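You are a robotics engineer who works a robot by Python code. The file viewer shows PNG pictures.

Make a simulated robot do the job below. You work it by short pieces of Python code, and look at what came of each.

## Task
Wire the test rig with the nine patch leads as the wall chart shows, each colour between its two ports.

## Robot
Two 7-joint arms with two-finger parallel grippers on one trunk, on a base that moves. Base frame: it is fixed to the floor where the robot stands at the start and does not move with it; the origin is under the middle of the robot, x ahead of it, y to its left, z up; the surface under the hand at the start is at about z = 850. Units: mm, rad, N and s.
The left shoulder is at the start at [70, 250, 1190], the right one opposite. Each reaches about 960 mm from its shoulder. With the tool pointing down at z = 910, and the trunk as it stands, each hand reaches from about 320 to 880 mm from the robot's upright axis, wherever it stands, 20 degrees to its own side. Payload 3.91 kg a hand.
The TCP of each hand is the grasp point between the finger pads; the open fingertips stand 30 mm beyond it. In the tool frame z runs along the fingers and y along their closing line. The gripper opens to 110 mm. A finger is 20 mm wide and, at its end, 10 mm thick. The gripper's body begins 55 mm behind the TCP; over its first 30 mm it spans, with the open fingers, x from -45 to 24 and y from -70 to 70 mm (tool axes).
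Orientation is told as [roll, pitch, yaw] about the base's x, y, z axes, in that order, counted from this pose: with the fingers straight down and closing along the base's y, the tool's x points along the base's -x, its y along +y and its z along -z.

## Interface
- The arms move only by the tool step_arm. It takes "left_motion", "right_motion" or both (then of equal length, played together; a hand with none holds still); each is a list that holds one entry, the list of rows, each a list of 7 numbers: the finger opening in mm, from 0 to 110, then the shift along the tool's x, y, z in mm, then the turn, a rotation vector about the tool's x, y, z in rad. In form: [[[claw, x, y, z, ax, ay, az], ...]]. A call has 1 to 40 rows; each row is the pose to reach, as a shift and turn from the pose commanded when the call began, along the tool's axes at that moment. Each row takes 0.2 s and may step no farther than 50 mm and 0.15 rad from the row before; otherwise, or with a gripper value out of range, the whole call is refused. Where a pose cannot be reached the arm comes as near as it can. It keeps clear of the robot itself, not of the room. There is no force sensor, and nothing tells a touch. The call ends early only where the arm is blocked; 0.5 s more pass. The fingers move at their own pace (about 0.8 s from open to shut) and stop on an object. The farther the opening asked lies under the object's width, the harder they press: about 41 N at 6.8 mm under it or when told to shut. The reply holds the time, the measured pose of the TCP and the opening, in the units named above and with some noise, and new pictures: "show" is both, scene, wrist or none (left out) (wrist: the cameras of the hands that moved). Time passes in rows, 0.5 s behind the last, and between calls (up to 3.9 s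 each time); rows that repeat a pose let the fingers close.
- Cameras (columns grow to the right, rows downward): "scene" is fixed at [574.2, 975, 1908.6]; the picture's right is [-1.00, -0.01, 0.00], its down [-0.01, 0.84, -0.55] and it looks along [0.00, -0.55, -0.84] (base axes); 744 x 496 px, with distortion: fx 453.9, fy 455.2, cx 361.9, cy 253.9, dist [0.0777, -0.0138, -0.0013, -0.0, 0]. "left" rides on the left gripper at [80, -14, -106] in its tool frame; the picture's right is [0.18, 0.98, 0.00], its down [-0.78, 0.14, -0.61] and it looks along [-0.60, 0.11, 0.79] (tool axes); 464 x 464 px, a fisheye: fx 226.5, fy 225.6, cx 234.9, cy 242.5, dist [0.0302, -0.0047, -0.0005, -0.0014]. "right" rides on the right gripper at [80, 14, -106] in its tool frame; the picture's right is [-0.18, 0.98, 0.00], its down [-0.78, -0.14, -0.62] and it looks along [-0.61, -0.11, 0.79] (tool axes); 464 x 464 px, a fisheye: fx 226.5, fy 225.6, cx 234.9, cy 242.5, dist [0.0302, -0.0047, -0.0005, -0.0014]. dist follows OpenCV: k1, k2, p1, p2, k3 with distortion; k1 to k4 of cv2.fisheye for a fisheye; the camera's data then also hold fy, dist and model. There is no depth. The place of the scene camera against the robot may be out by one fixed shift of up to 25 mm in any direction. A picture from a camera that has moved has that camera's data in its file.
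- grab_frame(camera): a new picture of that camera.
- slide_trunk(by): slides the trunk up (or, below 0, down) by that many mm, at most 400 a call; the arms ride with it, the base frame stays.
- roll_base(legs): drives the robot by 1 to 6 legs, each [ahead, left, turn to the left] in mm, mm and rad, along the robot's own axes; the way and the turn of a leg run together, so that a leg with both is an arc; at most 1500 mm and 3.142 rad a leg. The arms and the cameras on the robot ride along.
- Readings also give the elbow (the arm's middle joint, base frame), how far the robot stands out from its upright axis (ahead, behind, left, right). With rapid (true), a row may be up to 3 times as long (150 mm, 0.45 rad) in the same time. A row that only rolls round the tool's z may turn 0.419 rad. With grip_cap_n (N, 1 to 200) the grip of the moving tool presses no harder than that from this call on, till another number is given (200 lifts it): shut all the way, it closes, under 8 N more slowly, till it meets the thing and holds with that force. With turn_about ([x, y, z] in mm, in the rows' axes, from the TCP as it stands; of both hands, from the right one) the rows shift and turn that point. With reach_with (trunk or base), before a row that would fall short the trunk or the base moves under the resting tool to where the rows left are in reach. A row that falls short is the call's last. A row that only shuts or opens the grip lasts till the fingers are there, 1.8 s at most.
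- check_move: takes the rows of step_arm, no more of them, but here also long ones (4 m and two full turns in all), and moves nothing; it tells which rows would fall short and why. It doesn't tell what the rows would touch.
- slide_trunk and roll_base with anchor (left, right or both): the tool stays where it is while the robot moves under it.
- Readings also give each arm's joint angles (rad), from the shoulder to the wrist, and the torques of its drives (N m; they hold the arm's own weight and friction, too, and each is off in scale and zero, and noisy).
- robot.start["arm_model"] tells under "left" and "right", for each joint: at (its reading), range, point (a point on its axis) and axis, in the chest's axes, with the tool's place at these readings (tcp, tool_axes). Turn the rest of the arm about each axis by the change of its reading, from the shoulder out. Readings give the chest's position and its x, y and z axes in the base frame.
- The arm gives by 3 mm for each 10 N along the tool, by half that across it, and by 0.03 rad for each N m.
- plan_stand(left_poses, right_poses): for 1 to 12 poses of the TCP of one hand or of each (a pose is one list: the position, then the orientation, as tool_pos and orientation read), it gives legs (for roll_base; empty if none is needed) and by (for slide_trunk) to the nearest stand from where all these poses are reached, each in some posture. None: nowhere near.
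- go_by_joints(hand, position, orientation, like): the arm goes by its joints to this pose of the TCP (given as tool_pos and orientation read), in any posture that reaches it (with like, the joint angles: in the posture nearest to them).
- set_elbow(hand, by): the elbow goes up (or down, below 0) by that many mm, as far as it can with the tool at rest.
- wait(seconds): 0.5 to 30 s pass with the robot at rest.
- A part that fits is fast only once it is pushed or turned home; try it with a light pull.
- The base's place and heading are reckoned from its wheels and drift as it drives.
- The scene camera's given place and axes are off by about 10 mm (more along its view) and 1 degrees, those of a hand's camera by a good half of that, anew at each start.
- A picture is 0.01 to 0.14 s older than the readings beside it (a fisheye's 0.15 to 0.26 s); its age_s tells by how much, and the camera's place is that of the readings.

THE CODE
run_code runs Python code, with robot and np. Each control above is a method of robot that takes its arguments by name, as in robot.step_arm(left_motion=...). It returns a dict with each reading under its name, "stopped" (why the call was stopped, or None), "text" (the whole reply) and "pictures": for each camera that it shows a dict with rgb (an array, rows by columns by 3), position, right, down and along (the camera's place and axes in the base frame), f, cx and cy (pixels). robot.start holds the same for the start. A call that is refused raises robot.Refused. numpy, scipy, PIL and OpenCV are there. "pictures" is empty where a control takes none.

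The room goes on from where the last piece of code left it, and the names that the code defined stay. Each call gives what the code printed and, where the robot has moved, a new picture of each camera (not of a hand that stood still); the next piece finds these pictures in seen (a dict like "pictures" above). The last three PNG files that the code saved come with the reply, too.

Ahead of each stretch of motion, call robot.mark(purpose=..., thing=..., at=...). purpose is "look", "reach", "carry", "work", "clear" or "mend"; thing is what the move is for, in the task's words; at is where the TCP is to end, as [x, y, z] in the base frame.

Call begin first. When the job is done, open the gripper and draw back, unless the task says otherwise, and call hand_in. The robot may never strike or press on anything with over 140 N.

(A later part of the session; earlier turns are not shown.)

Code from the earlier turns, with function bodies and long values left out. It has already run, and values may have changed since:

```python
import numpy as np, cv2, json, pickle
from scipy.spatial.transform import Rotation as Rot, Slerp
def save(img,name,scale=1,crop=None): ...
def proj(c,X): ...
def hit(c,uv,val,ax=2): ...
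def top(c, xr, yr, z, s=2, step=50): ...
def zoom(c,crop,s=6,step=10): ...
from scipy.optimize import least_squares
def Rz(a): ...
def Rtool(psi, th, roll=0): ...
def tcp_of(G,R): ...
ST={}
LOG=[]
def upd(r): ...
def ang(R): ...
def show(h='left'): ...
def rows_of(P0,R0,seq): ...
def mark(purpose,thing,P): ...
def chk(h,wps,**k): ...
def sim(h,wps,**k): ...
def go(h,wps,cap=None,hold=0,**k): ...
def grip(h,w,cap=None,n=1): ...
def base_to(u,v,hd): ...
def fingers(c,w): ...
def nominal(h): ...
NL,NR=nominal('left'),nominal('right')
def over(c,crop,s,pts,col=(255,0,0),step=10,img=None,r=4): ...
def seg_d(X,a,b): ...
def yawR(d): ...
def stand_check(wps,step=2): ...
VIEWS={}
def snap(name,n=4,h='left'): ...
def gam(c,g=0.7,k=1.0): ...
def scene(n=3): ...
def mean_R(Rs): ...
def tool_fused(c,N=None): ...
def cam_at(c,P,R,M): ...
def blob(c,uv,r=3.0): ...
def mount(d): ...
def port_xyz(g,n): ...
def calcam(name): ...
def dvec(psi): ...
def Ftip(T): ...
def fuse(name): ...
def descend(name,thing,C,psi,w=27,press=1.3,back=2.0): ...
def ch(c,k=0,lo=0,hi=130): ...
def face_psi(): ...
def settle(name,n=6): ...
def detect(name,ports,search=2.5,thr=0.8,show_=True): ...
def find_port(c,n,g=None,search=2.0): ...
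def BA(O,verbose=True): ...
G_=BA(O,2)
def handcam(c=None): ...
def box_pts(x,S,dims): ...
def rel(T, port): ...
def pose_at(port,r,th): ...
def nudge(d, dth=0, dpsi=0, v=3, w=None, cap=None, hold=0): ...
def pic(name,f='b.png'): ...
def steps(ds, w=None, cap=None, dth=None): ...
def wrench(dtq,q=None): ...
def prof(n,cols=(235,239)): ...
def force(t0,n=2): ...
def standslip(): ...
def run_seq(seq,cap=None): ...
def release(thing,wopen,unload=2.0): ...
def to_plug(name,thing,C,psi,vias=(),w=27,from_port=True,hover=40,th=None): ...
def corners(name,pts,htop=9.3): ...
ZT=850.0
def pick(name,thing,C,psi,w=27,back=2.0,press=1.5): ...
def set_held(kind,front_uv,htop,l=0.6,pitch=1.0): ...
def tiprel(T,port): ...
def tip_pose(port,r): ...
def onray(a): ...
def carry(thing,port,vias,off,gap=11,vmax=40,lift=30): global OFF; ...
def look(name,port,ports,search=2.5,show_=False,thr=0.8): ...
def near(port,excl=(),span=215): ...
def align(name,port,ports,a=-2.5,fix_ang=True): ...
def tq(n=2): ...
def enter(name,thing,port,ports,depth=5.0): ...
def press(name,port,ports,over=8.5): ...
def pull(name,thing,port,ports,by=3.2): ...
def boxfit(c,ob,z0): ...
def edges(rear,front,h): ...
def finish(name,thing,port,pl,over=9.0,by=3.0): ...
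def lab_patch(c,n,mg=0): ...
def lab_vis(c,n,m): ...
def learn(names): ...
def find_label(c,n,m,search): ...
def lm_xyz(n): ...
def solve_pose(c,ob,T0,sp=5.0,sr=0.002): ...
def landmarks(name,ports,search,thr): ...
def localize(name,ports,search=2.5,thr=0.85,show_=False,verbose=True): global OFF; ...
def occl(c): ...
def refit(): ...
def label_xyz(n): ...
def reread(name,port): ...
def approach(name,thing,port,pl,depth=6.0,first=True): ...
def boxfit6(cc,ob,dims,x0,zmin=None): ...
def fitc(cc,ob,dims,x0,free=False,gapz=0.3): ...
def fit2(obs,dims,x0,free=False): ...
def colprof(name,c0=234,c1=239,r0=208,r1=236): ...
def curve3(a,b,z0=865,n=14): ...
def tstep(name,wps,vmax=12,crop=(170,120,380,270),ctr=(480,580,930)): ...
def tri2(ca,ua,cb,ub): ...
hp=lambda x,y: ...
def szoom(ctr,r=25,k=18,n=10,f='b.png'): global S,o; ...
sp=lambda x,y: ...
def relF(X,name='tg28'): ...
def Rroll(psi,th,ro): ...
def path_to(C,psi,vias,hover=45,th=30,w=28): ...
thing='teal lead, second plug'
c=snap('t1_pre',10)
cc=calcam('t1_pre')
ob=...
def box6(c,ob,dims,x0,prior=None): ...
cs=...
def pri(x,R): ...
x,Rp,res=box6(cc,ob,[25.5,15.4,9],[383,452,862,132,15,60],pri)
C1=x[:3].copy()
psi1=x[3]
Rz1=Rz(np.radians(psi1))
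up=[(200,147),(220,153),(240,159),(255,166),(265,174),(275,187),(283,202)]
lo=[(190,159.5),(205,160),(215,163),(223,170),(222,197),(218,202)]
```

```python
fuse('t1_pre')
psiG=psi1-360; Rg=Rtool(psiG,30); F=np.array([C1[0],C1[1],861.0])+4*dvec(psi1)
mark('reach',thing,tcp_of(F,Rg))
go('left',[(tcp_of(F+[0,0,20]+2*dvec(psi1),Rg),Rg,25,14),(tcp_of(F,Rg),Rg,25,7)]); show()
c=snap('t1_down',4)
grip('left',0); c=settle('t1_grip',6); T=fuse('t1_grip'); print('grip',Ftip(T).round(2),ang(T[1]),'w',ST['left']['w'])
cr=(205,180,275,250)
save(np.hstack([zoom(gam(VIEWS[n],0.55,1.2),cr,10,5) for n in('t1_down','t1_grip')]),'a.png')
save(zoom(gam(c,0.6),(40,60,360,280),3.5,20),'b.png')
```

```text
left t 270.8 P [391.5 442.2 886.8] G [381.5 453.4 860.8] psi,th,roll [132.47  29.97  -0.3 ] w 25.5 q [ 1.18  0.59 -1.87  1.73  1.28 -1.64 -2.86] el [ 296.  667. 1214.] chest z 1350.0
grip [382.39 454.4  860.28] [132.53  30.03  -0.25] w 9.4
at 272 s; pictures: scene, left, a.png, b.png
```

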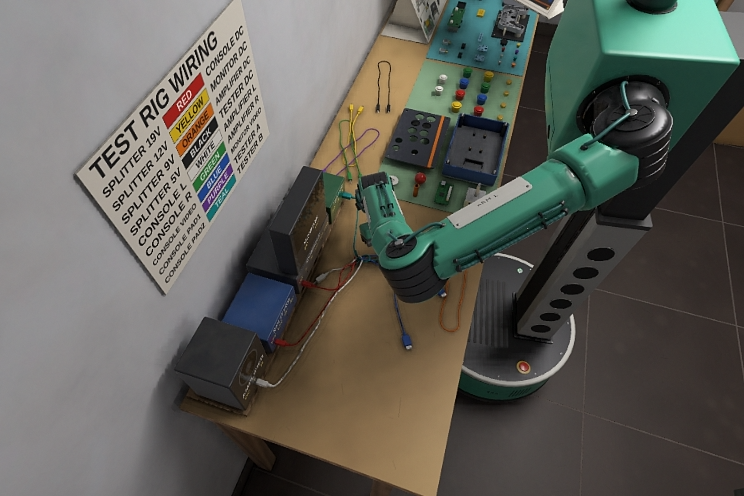

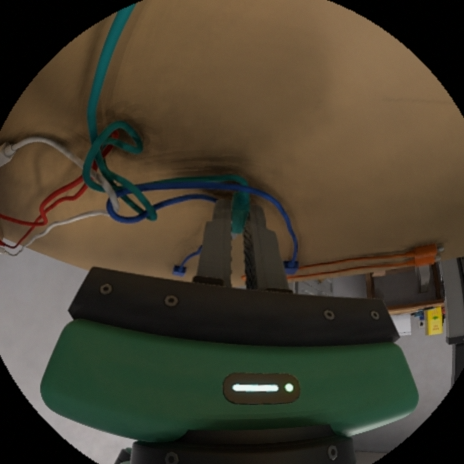

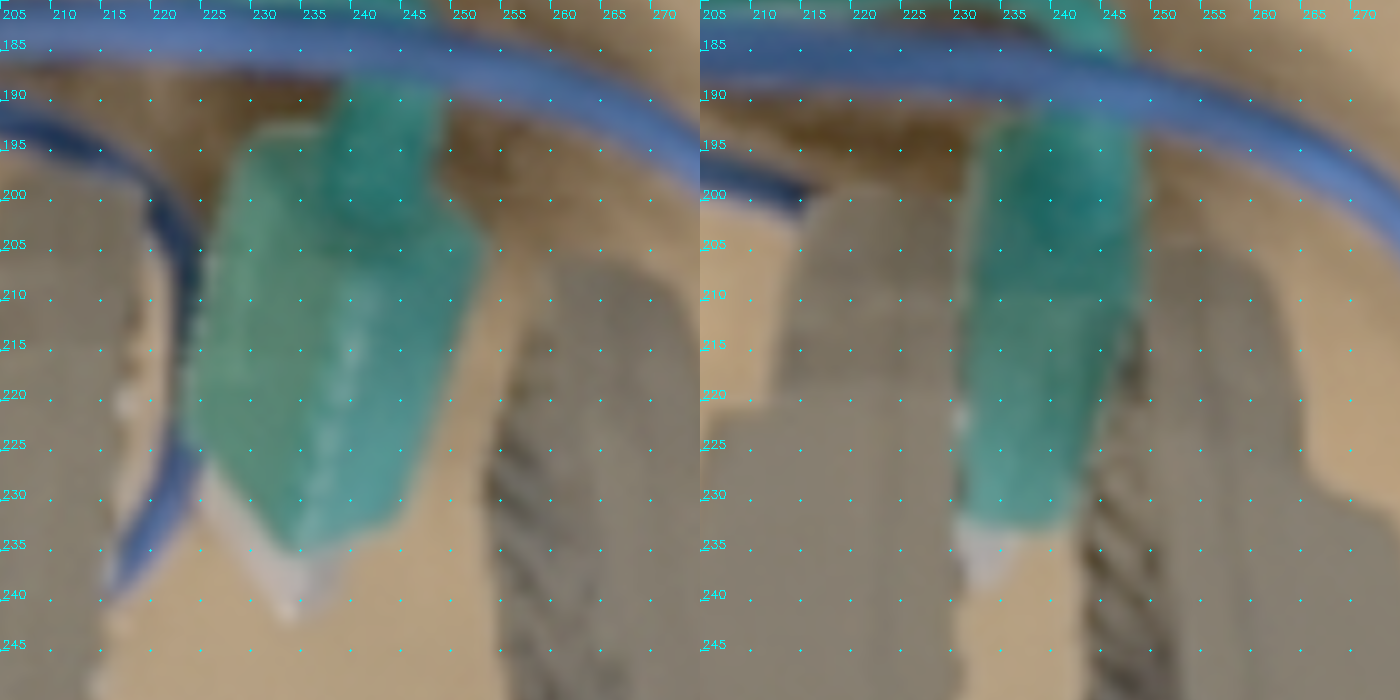

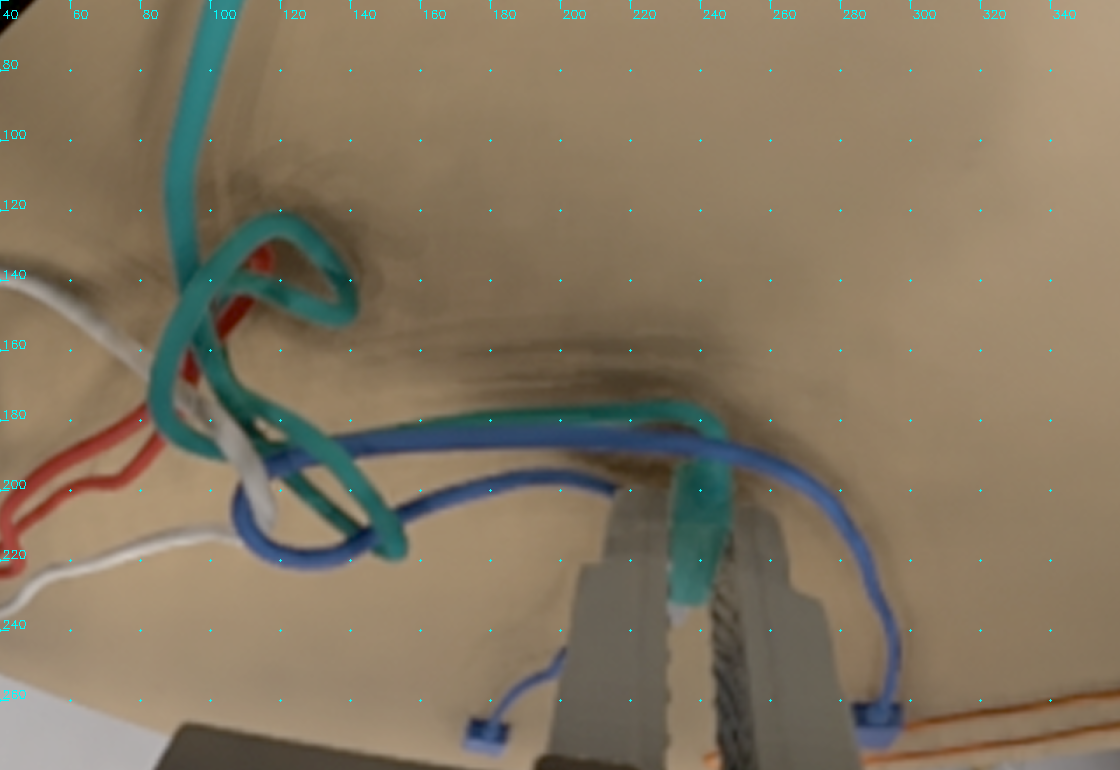

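```python
cg=calcam('t1_grip'); T=fuse('t1_grip')
# plug now rolled 90: its left side (+y) is up, its top (+z) faces the hand's right (picture left)
ob2=[((-1,1,1),(231.5,209.3)),((-1,1,-1),(248.3,209.8)),((1,1,1),(230.8,232)),((1,1,-1),(241.8,233.2)),((-1,-1,1),(233,192.3))]
def pri2(x,R): return [3*((x[:3]-Ftip(T))@T[1][:,1]-0.4),2*(x[5]-90),2*(x[3]-132.5)]
x2,Rp2,res=box6(cg,ob2,[25.5,15.4,9.6],[384,452,862,132,15,90],pri2); print(x2.round(1),res.round(1),((x2[:3]-Ftip(T))@Rz1).round(1))
ch=cam_at(NL,np.zeros(3),np.eye(3),G_['M'])
def hitx(uv,x):
    o_=ch['position']; X=hit(ch,[uv],o_[2]+30)[0]; d=X-o_; return (o_+d*(x-o_[0])/d[0]).round(0)
for uv in [(93,267),(381,299),(68,310),(398,337),(75,320),(400,345)]:
    try: print(uv,hitx(uv,24))
    except Exception as e: print(e)
s=ST['left']
for psi_ in (-195,-180,-165):
    Ra=Rtool(-205,24); Rb=Rroll(psi_,15,-20); Rc=Rroll(psi_,15,-45)
    wps=[(s['P']+[2,-2,14],s['R'],0,8),(tcp_of([378,428,880],Ra),Ra,0),(tcp_of([383,406,876],Rb),Rb,0),(tcp_of([385,405,863],Rc),Rc,0)]
    sim('left',wps,vmax=14); print(Rc[:,2].round(2))
```

```text
[382.  453.9 859.3 133.1  10.6  89.7] [ 1.4 -0.7 -0.2  1.1 -3.4 -0.2 -1.1  0.5  1.4 -0.9  0.8 -0.6  1.1] [-0.1  0.7 -1. ]
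(93, 267) [ 24. -54. -57.]
(381, 299) [ 24.  54. -57.]
(68, 310) [ 24. -54. -75.]
(398, 337) [ 24.  53. -75.]
(75, 320) [ 24. -50. -78.]
(400, 345) [ 24.  53. -79.]
sim rows 14 q end [ 1.26  0.24 -2.15  1.7   1.16 -1.81 -1.77] min margin 0.14 err 0.0
[-0.07  0.73 -0.68]
sim rows 15 q end [ 1.25  0.25 -2.11  1.6   1.32 -1.8  -1.67] min margin 0.14 err 0.0
[-0.26  0.68 -0.68]
sim rows 17 q end [ 1.24  0.28 -2.05  1.51  1.46 -1.8  -1.56] min margin 0.14 err 0.0
[-0.43  0.59 -0.68]
at 272 s; pictures: none, as the robot has not moved
```

```python
ob2=[((-1,1,-1),(248.3,209.8)),((1,1,1),(230.8,232)),((1,1,-1),(241.8,233.2)),((-1,-1,-1),(250,194))]
ob2=ob2[:3]+[((-1,1,1),(234.8,208.5)),((-1,-1,1),(237,192.5))]
x2,Rp2,res=box6(cg,ob2,[25.5,15.4,9.6],[384,452,862,132,15,90],pri2); print(x2.round(1),res.round(1),((x2[:3]-Ftip(T))@Rz1).round(1))
cd=calcam('t1_down')
ob3=[((-1,1,1),(240,206)),((1,1,1),(233.7,235.8)),((1,-1,1),(223,223)),((-1,1,-1),(253.3,203.5)),((1,1,-1),(244.8,231.7)),((-1,-1,1),(229,193))]
x3,Rp3,res=box6(cd,ob3,[25.5,15.4,9.4],[384,452,862,132,15,60],pri); print(x3.round(1),res.round(1))
c=VIEWS['t1_grip']
cs=np.array([x2[:3]+Rp2@(np.array([a,b,d])*np.array([25.5,15.4,9.6])/2) for a in(-1,1) for b in(-1,1) for d in(-1,1)])
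save(over(gam(c,0.5,1.3),(215,180,265,245),16,proj(cg,cs),step=5),'b.png')
```

```text
[383.4 451.7 860.5 132.7  10.6  89.9] [ 1.2  0.9 -2.7 -0.1 -0.3  0.6 -0.7 -0.3 -1.5 -1.7  1.9 -0.2  0.3] [-2.7  1.1  0.2]
[385.5 450.2 863.2 133.7  21.6  57.7] [ 0.4  0.4  0.   0.6 -0.1 -1.   0.  -0.   0.6  1.2 -1.  -0.7 -0.3]
at 272 s; pictures: b.png
```

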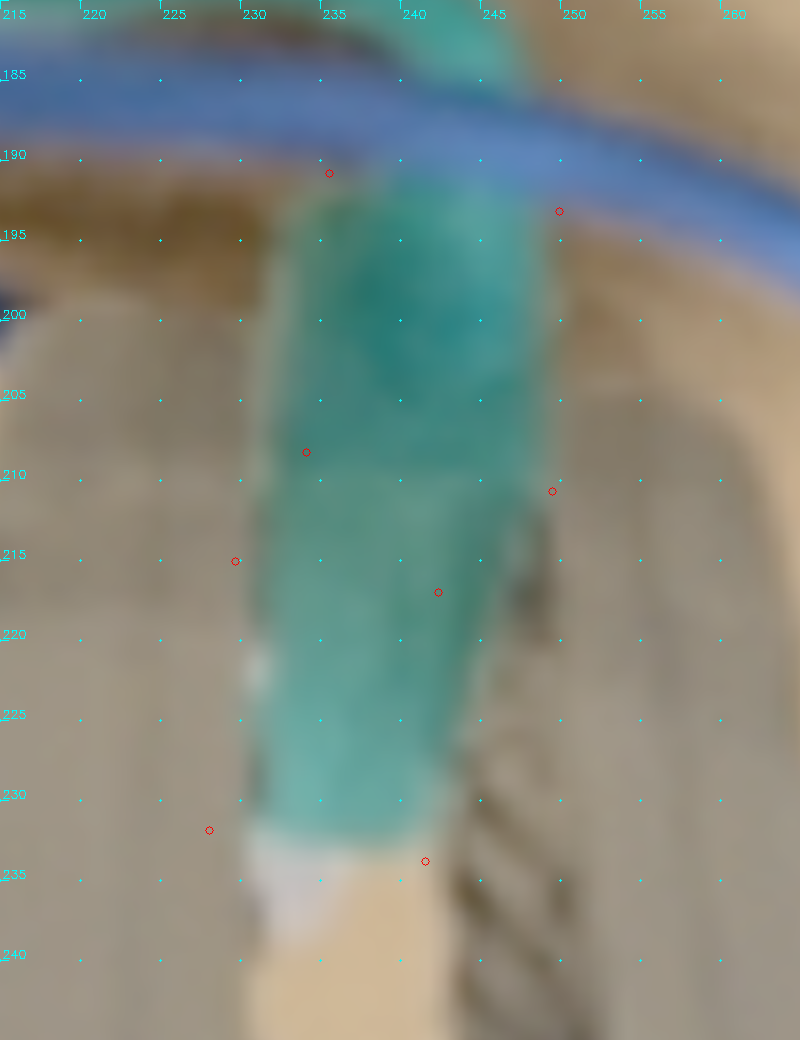

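```python
s=ST['left']; psiL=-172
Ra=Rtool(-205,24); Rb=Rroll(psiL-3,14,-22); Rc=Rroll(psiL,9,-42)
FL=np.array([383,402,860.3])
wps=[(s['P']+[2,-2,14],s['R'],0,8),(tcp_of([379,428,880],Ra),Ra,0),(tcp_of([382,405,877],Rb),Rb,0),(tcp_of(FL+[0,0,9],Rc),Rc,0,8),(tcp_of(FL,Rc),Rc,0,5)]
sim('left',wps,vmax=14)
mark('mend',thing,tcp_of(FL,Rc)); go('left',wps,vmax=14); show()
c=settle('t1_lay',6); T=fuse('t1_lay'); print(Ftip(T).round(1),ang(T[1]),ST['left']['w'],ST['left']['tq'])
save(zoom(gam(c,0.6),(40,60,360,280),3.5,20),'a.png')
szoom((430,450,860),r=50,k=10)
```

```text
sim rows 17 q end [ 1.26  0.29 -2.09  1.64  1.31 -1.75 -1.57] min margin 0.14 err 0.0
left t 275.6 P [390.2 383.4 886.3] G [382.9 402.3 864.2] psi,th,roll [-171.81    8.77  -41.78] w 9.4 q [ 1.22  0.32 -2.03  1.67  1.26 -1.8  -1.57] el [ 356.  577. 1209.] chest z 1349.0
[382.9 402.7 863.9] [-171.79    8.8   -41.77] 9.4 [18.17  0.42  6.9   2.68 -0.01  0.34  0.2 ]
at 276 s; pictures: scene, left, a.png, b.png
```

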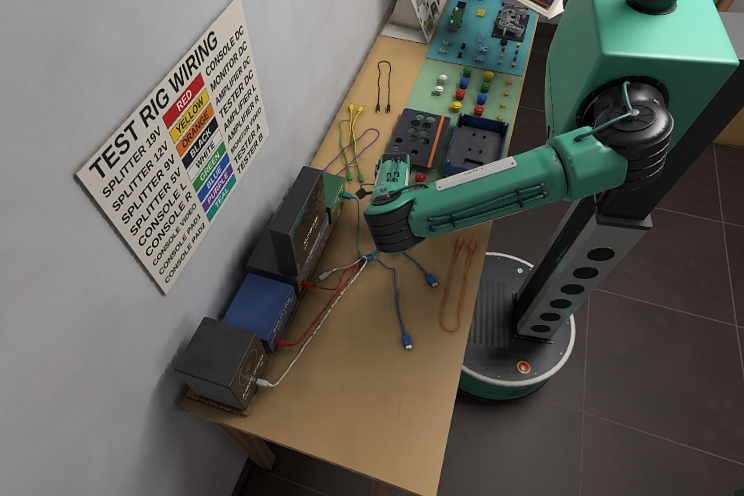

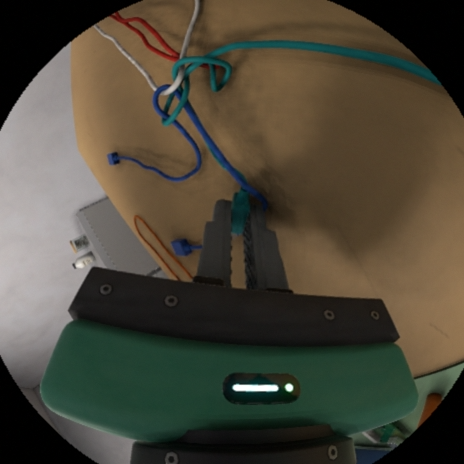

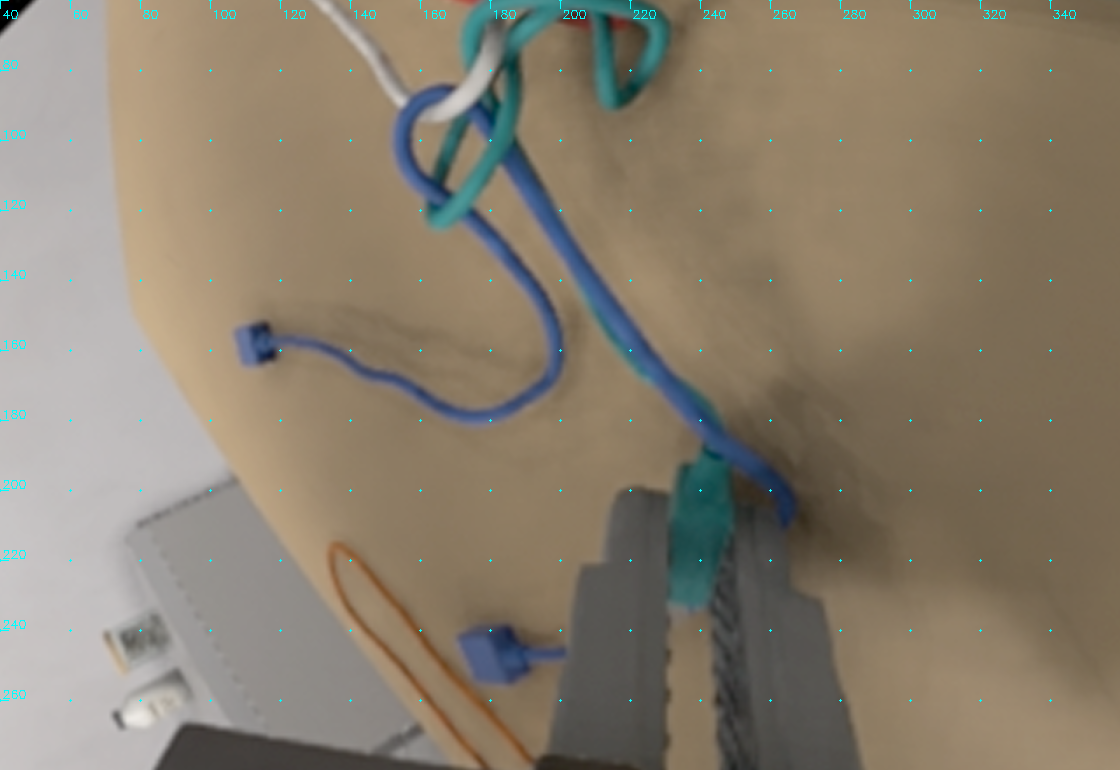

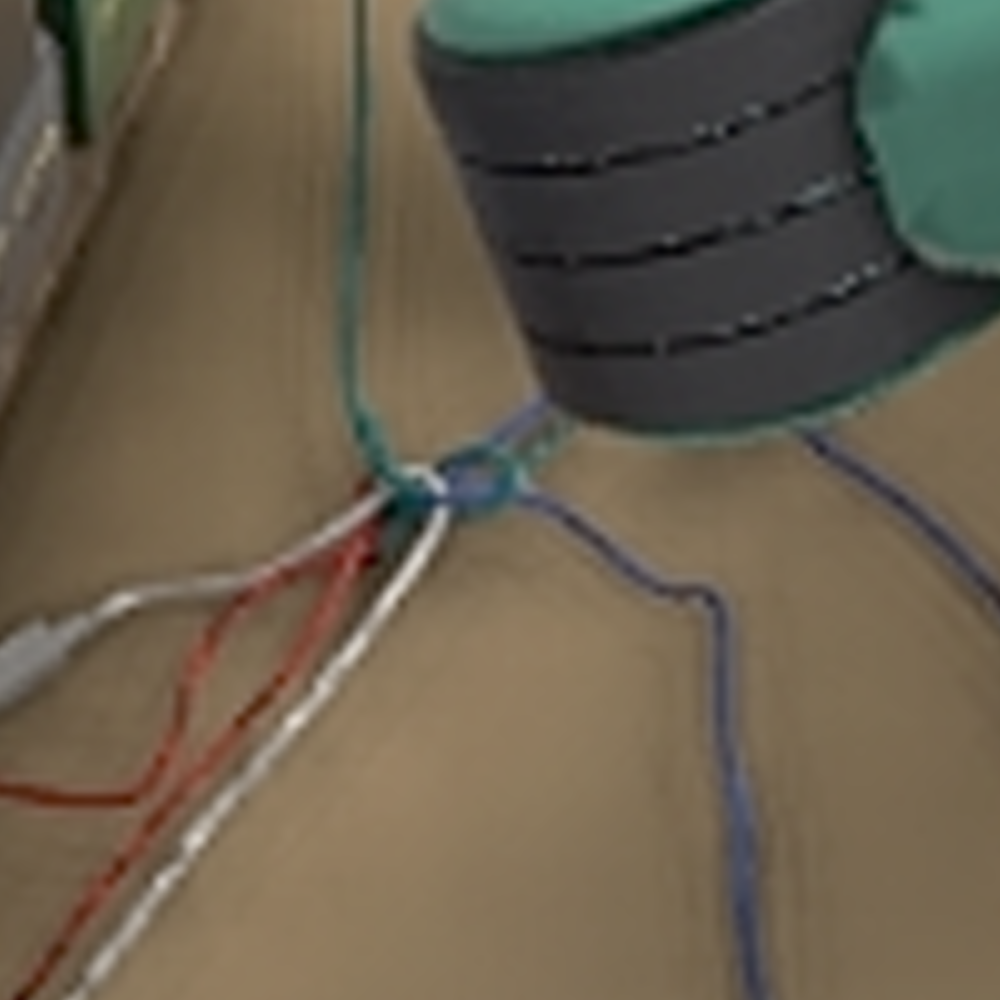

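```python
cl=calcam('t1_lay'); RzL=Rz(np.radians(psiL)); F=Ftip(T)
def pf(X): return ((np.array(X)-[F[0],F[1],850])@RzL).round(0).tolist()
print('under finger',pf(hit(cl,[(256,193),(263,200),(266,208)],853)),pf(hit(cl,[(245,187),(256,193)],864)))
print('far',pf(hit(cl,[(200,247),(190,247),(180,247)],853)),hit(cl,[(180,247)],856).round(0))
print('between fingers', pf(hit(cl,[(238,240),(238,250),(238,260)],852)))
S=scene(12); im=top(gam(S),(200,600),(340,680),ZT+4,3,20); save(im,'a.png')
save(zoom(gam(VIEWS['t1_lay'],0.5,1.2),(195,160,295,290),8,10),'b.png')
```

```text
under finger [[-16.0, 4.0, 3.0], [-15.0, 10.0, 3.0], [-11.0, 14.0, 3.0]] [[-24.0, 1.0, 14.0], [-24.0, 10.0, 14.0]]
far [[80.0, -42.0, 3.0], [95.0, -58.0, 3.0], [111.0, -77.0, 3.0]] [[268. 460. 856.]]
between fingers [[34.0, -1.0, 2.0], [44.0, 2.0, 2.0], [55.0, 5.0, 2.0]]
at 276 s; pictures: a.png, b.png
```

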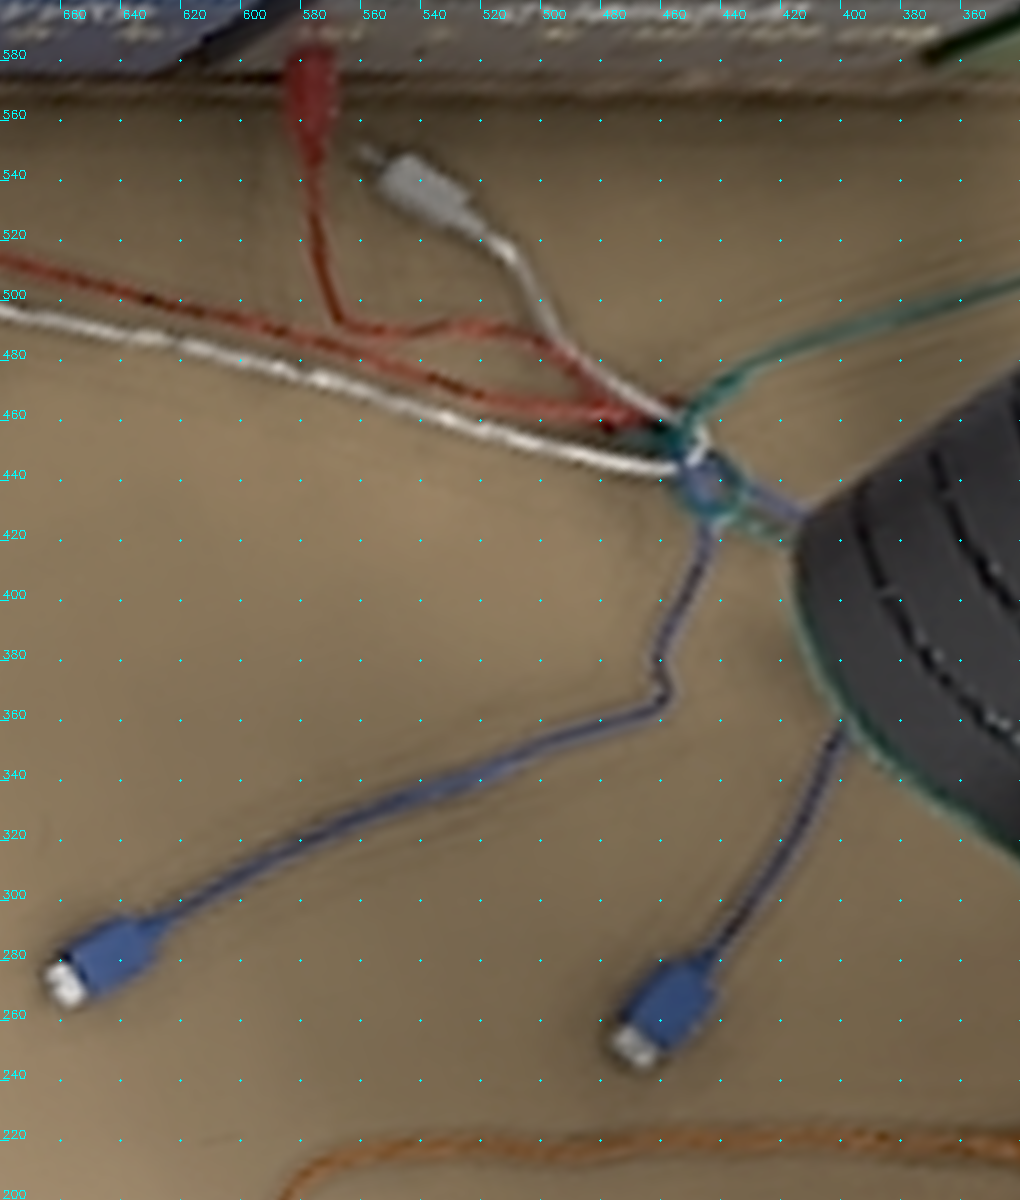

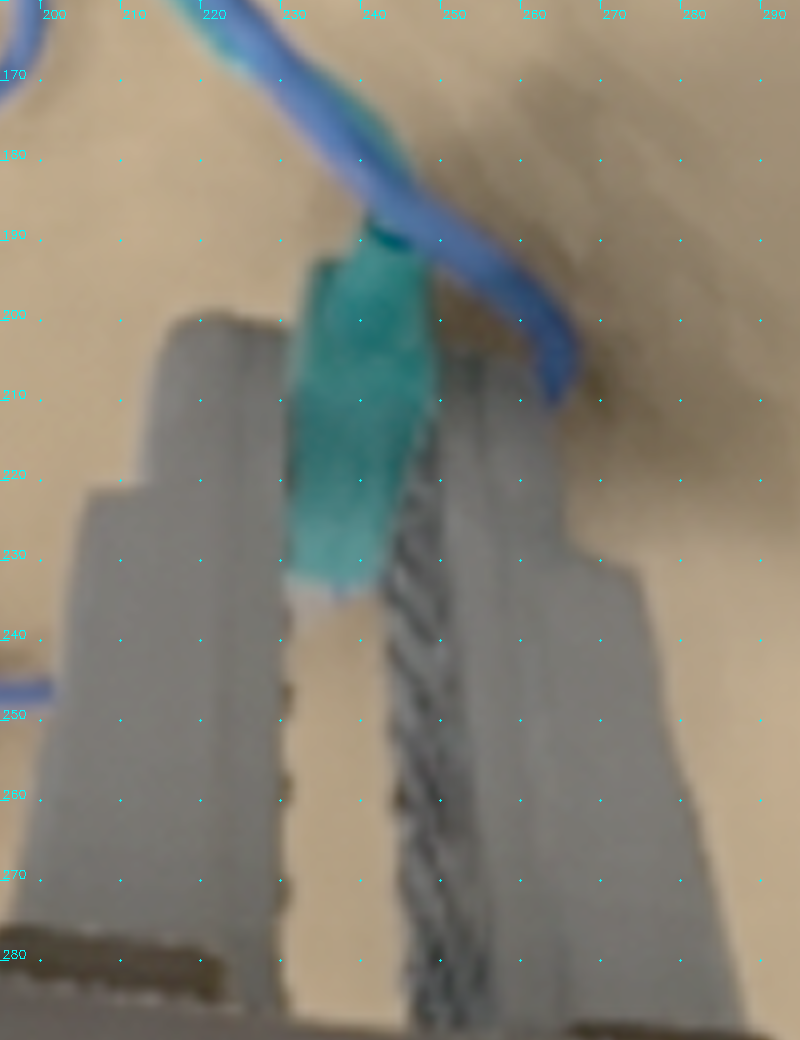

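```python
s=ST['left']; F0=F.copy(); R=Rroll(psiL,9,-42)
def pw(a,b,z): return np.array([F0[0],F0[1],0])+RzL@np.array([a,b,0])+[0,0,z]
seq=[(tcp_of(pw(0,-1,867.5),R),R,0),(tcp_of(pw(-2,-8,868),R),R,0),(tcp_of(pw(-3,-11,864),R),R,0),(tcp_of(pw(-3,-11,860),R),R,0)]
mark('mend',thing,seq[-1][0]); run_seq(seq)
c=settle('t1_lay2',6); T=fuse('t1_lay2'); print(Ftip(T).round(1),ang(T[1]),ST['left']['w'],ST['left']['tq'])
save(zoom(gam(c,0.5,1.2),(195,160,295,290),8,10),'b.png')
```

```text
[383.8 413.8 861.5] [-171.96    9.01  -42.3 ] 9.4 [16.28  0.9   5.89  2.2  -0.12  1.14  0.12]
at 278 s; pictures: scene, left, b.png
```

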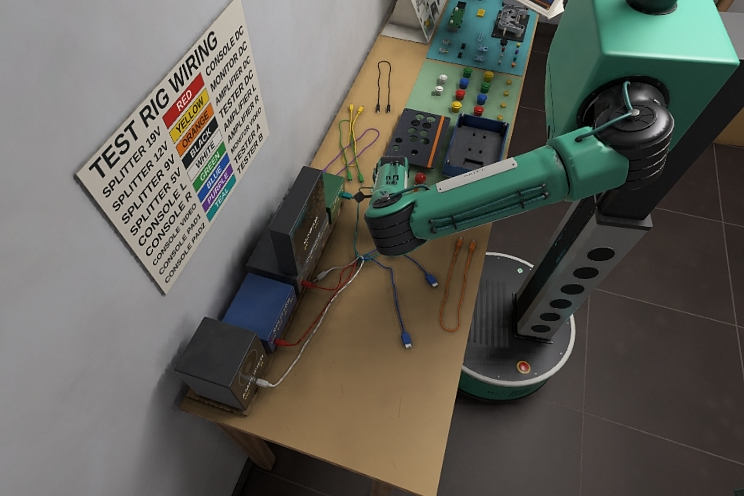

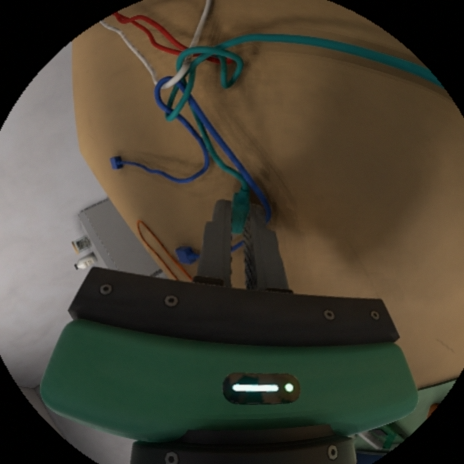

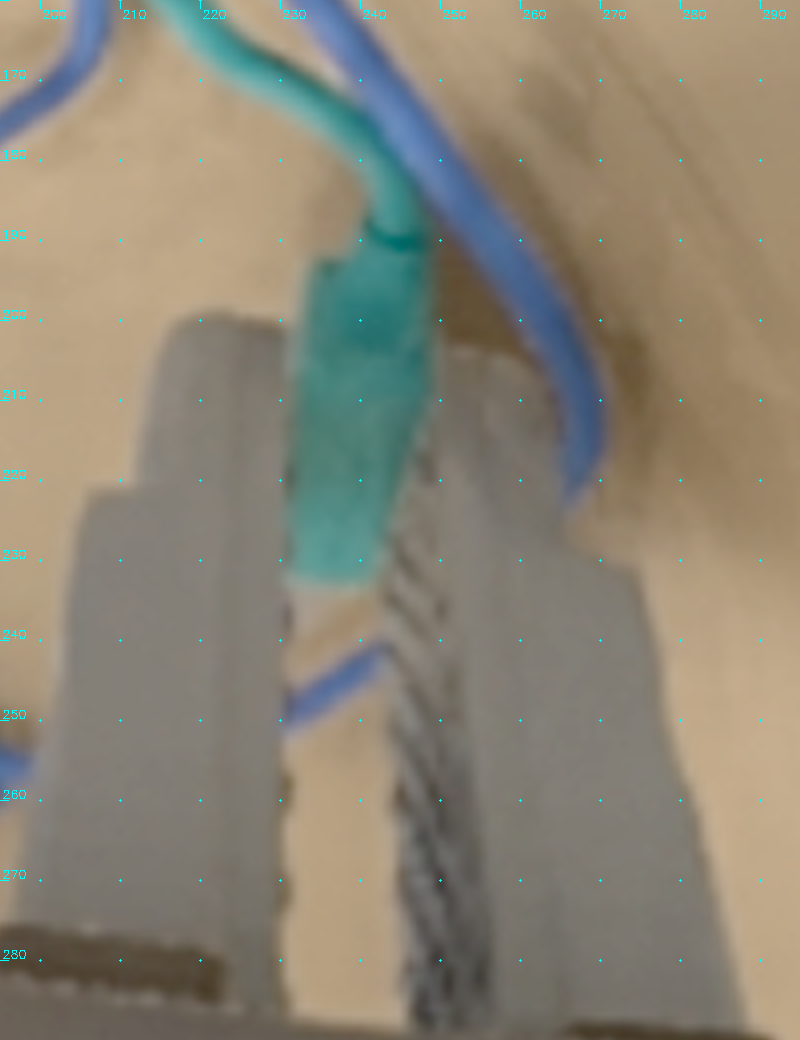

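```python
F0=Ftip(T).copy()
seq=[(tcp_of(pw(0,-2,863.6),R),R,16),(tcp_of(pw(0,3,864),R),R,16),(tcp_of(pw(0,9,864.2),R),R,16),(tcp_of(pw(0,15,864.5),R),R,16),(tcp_of(pw(0,21,865.5),R),R,16)]
mark('mend',thing,seq[-1][0]); run_seq(seq)
c=settle('t1_lay3',6); T=fuse('t1_lay3'); print(Ftip(T).round(1),ang(T[1]),ST['left']['w'],ST['left']['tq'])
save(zoom(gam(c,0.5,1.2),(185,150,295,270),8,10),'b.png')
```

```text
[386.3 395.4 863.5] [-171.74    8.81  -42.51] 14.7 [17.53 -2.19  8.23  4.2   0.32  1.45  0.1 ]
at 280 s; pictures: scene, left, b.png
```

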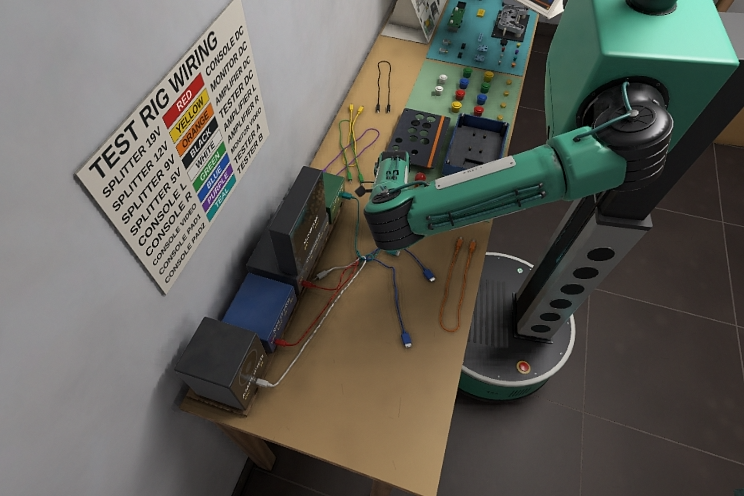

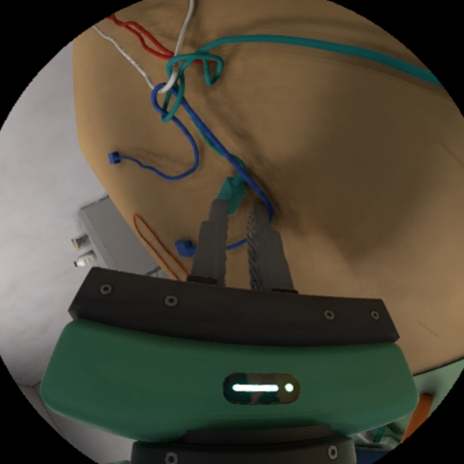

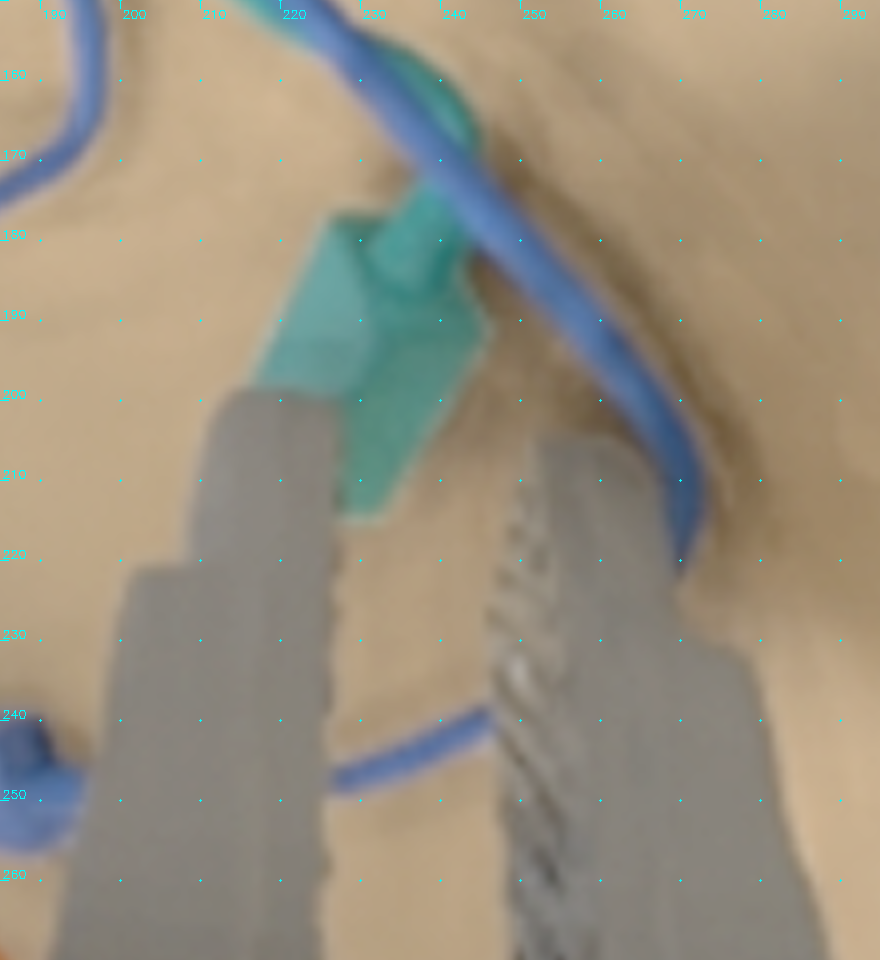

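```python
cl=calcam('t1_lay3')
ob4=[((-1,-1,1),(226.3,177)),((-1,1,1),(232.8,193)),((-1,1,-1),(246.2,191.5)),((1,1,-1),(232.5,215)),((1,-1,1),(216.3,199))]
x4,Rp4,res=box6(cl,ob4[:4],[25.5,15.4,9.4],[386,405,855,-172,0,10],pri); print(x4.round(1),res.round(1))
cs=np.array([x4[:3]+Rp4@(np.array([a,b,d])*np.array([25.5,15.4,9.6])/2) for a in(-1,1) for b in(-1,1) for d in(-1,1)])
save(over(gam(VIEWS['t1_lay3'],0.5,1.2),(200,160,265,230),14,proj(cl,cs),step=5),'b.png')
```

```text
[ 388.5  409.8  857.4 -185.6    0.2   22.1] [-0.5 -0.6  0.6 -0.3 -0.5  0.9  0.3  0.1 -0. ]
at 280 s; pictures: b.png
```

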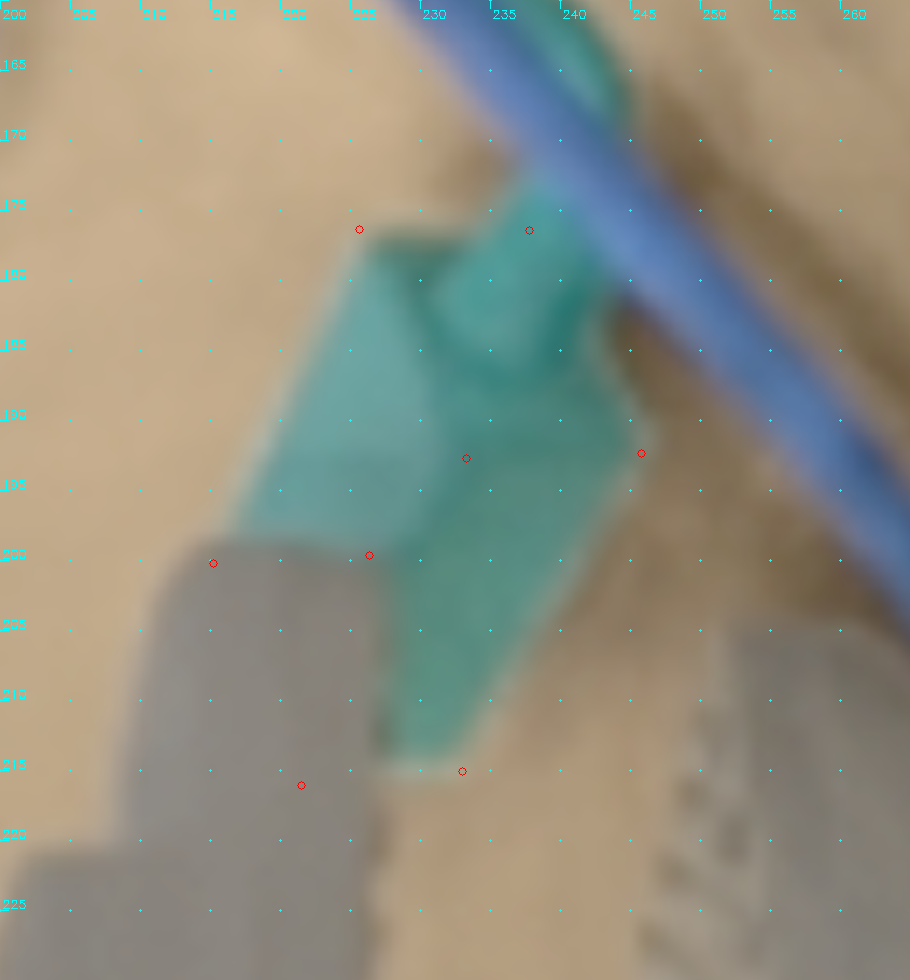

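```python
s=ST['left']; F0=Ftip(T).copy(); psi2=x4[3]; C2=x4[:3].copy()
Rg=Rroll(psi2,30,8); Fg=np.array([C2[0],C2[1],858.0])-2*dvec(psi2)
Rm=Rroll(-177,17,-24)
wps=[(tcp_of(F0+[0,-2,9],R),R,16,9),(tcp_of(F0+[0,3,20],Rm),Rm,27),(tcp_of(Fg+[0,0,24],Rg),Rg,27)]
sim('left',wps,vmax=16); mark('reach',thing,tcp_of(Fg,Rg)); go('left',wps,vmax=16); show()
c=settle('t1_pre2',8); T=fuse('t1_pre2')
save(zoom(gam(c,0.55,1.1),(200,135,285,225),12,5),'b.png')
```

```text
sim rows 11 q end [ 1.15  0.65 -1.72  1.62  1.66 -1.5  -2.48] min margin 0.21 err 0.0
left t 282.6 P [407.9 409.1 906.3] G [392.6 406.6 880.6] psi,th,roll [174.1   29.79   8.92] w 26.3 q [ 1.16  0.65 -1.74  1.62  1.67 -1.47 -2.48] el [ 280.  685. 1214.] chest z 1350.0
at 283 s; pictures: scene, left, b.png
```

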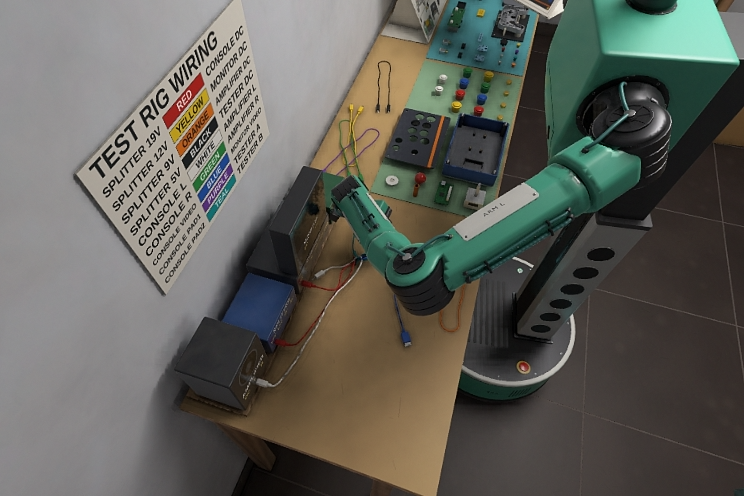

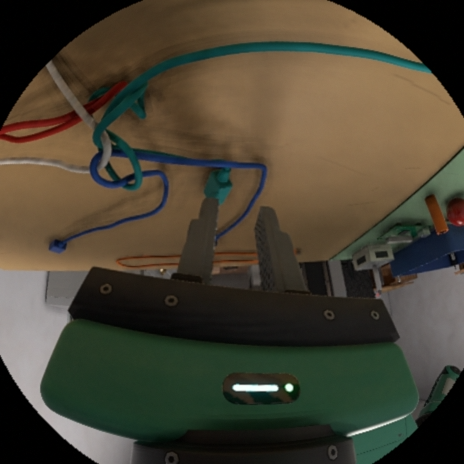

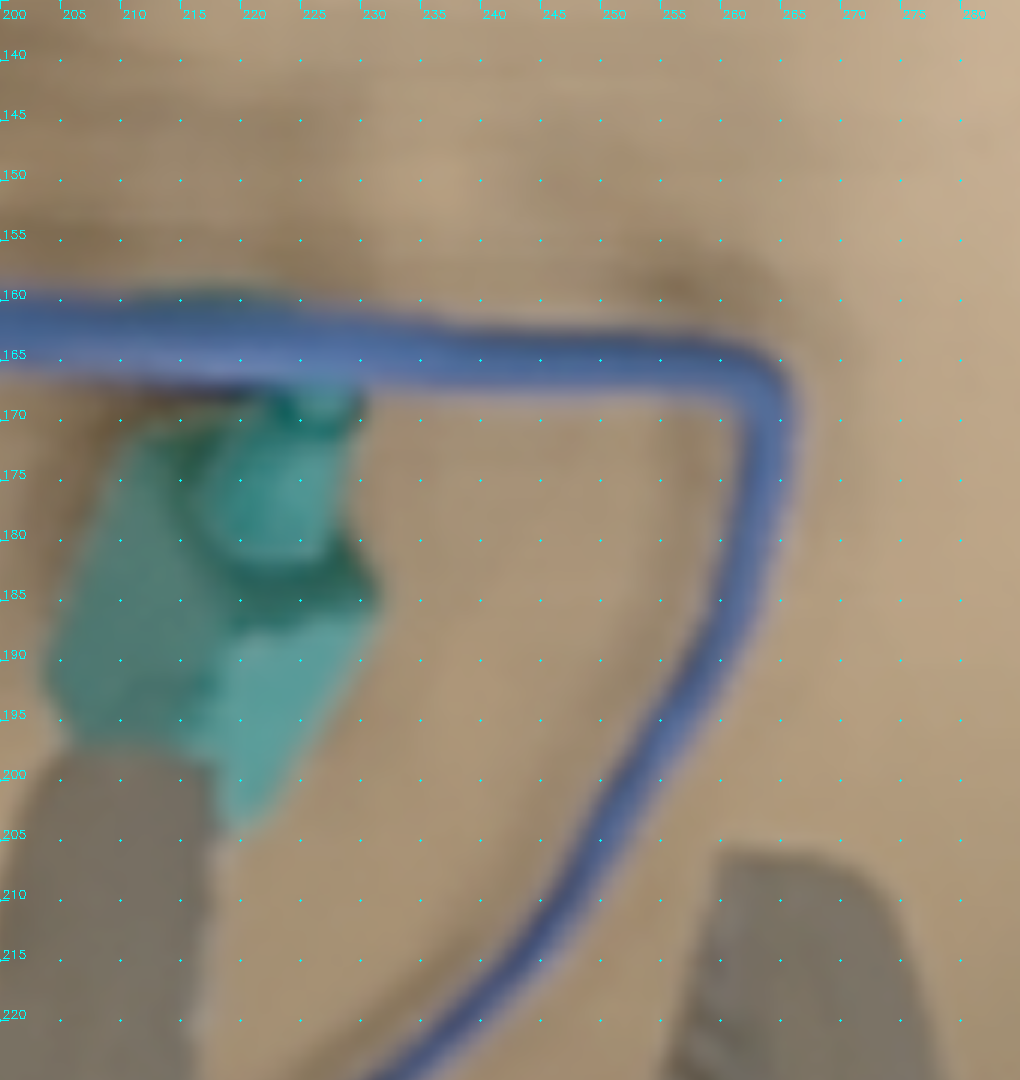

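```python
cl=calcam('t1_pre2')
ob5=[((-1,-1,1),(211.8,170.8)),((-1,1,1),(219.8,188.3)),((-1,1,-1),(232,185.5)),((1,1,-1),(221.8,203.5)),((1,-1,1),(203,191))]
x5,Rp5,res=box6(cl,ob5,[25.5,15.4,9.4],[386,415,858,-185,0,60],pri); print(x5.round(1),res.round(1))
save(zoom(gam(VIEWS['t1_pre2'],0.55,1.1),(60,60,290,240),5,10),'a.png')
print(Ftip(T).round(1),ang(T[1]))
print([ (l['t'] if 't' in l else None) for l in LOG[-3:]])
```

```text
[ 394.6  420.   859.3 -195.6   -0.8   67.2] [-0.8 -0.5  0.3  0.1  0.4  0.2  0.1  0.8  0.1 -0.4 -0.1]
[392.2 407.1 880. ] [174.21  29.79   8.77]
[None, None, None]
at 283 s; pictures: a.png
```

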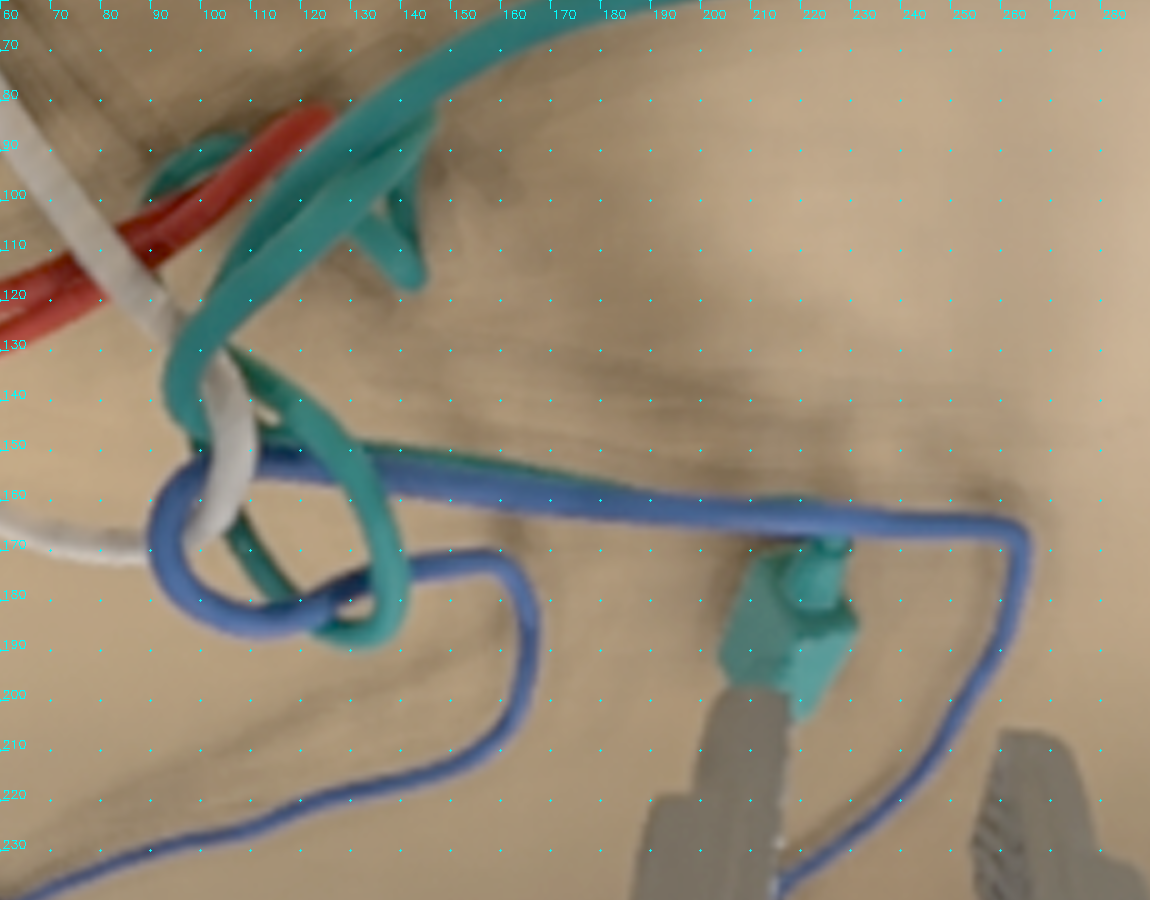

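```python
s=ST['left']; psi3=x5[3]; d3=dvec(psi3); l3=dvec(psi3+90); R3=Rtool(psi3,30)
E=x5[:3]+Rp5@np.array([0,7.7,4.7]); print(E.round(1))
def fp(e,a,h): 
    p=E+e*l3+a*d3-18.2*l3+8.7*d3; p[2]=850+h+5; return tcp_of(p,R3)
seq=[(0,0,24),(0,0,19),(0,0,16.5),(4,-1,16),(8,-3,14.5),(11,-6,11.5),(12,-9,8.5),(12,-10,8.3),(12,-10,14),(18,-15,21),(23,-20,24)]
wps=[(fp(*seq[0]),R3,27)]
mark('mend',thing,fp(12,-10,8.3))
go('left',wps,vmax=12)
run_seq([(fp(*q_),R3,27) for q_ in seq[1:]])
c=settle('t1_pre3',8); T=fuse('t1_pre3'); print(Ftip(T).round(1),ang(T[1]))
save(zoom(gam(c,0.55,1.1),(195,145,280,235),12,5),'b.png')
```

```text
[394.9 421.4 868.2]
[404.8 415.9 879.2] [164.72  30.19  -0.09]
at 287 s; pictures: scene, left, b.png
```

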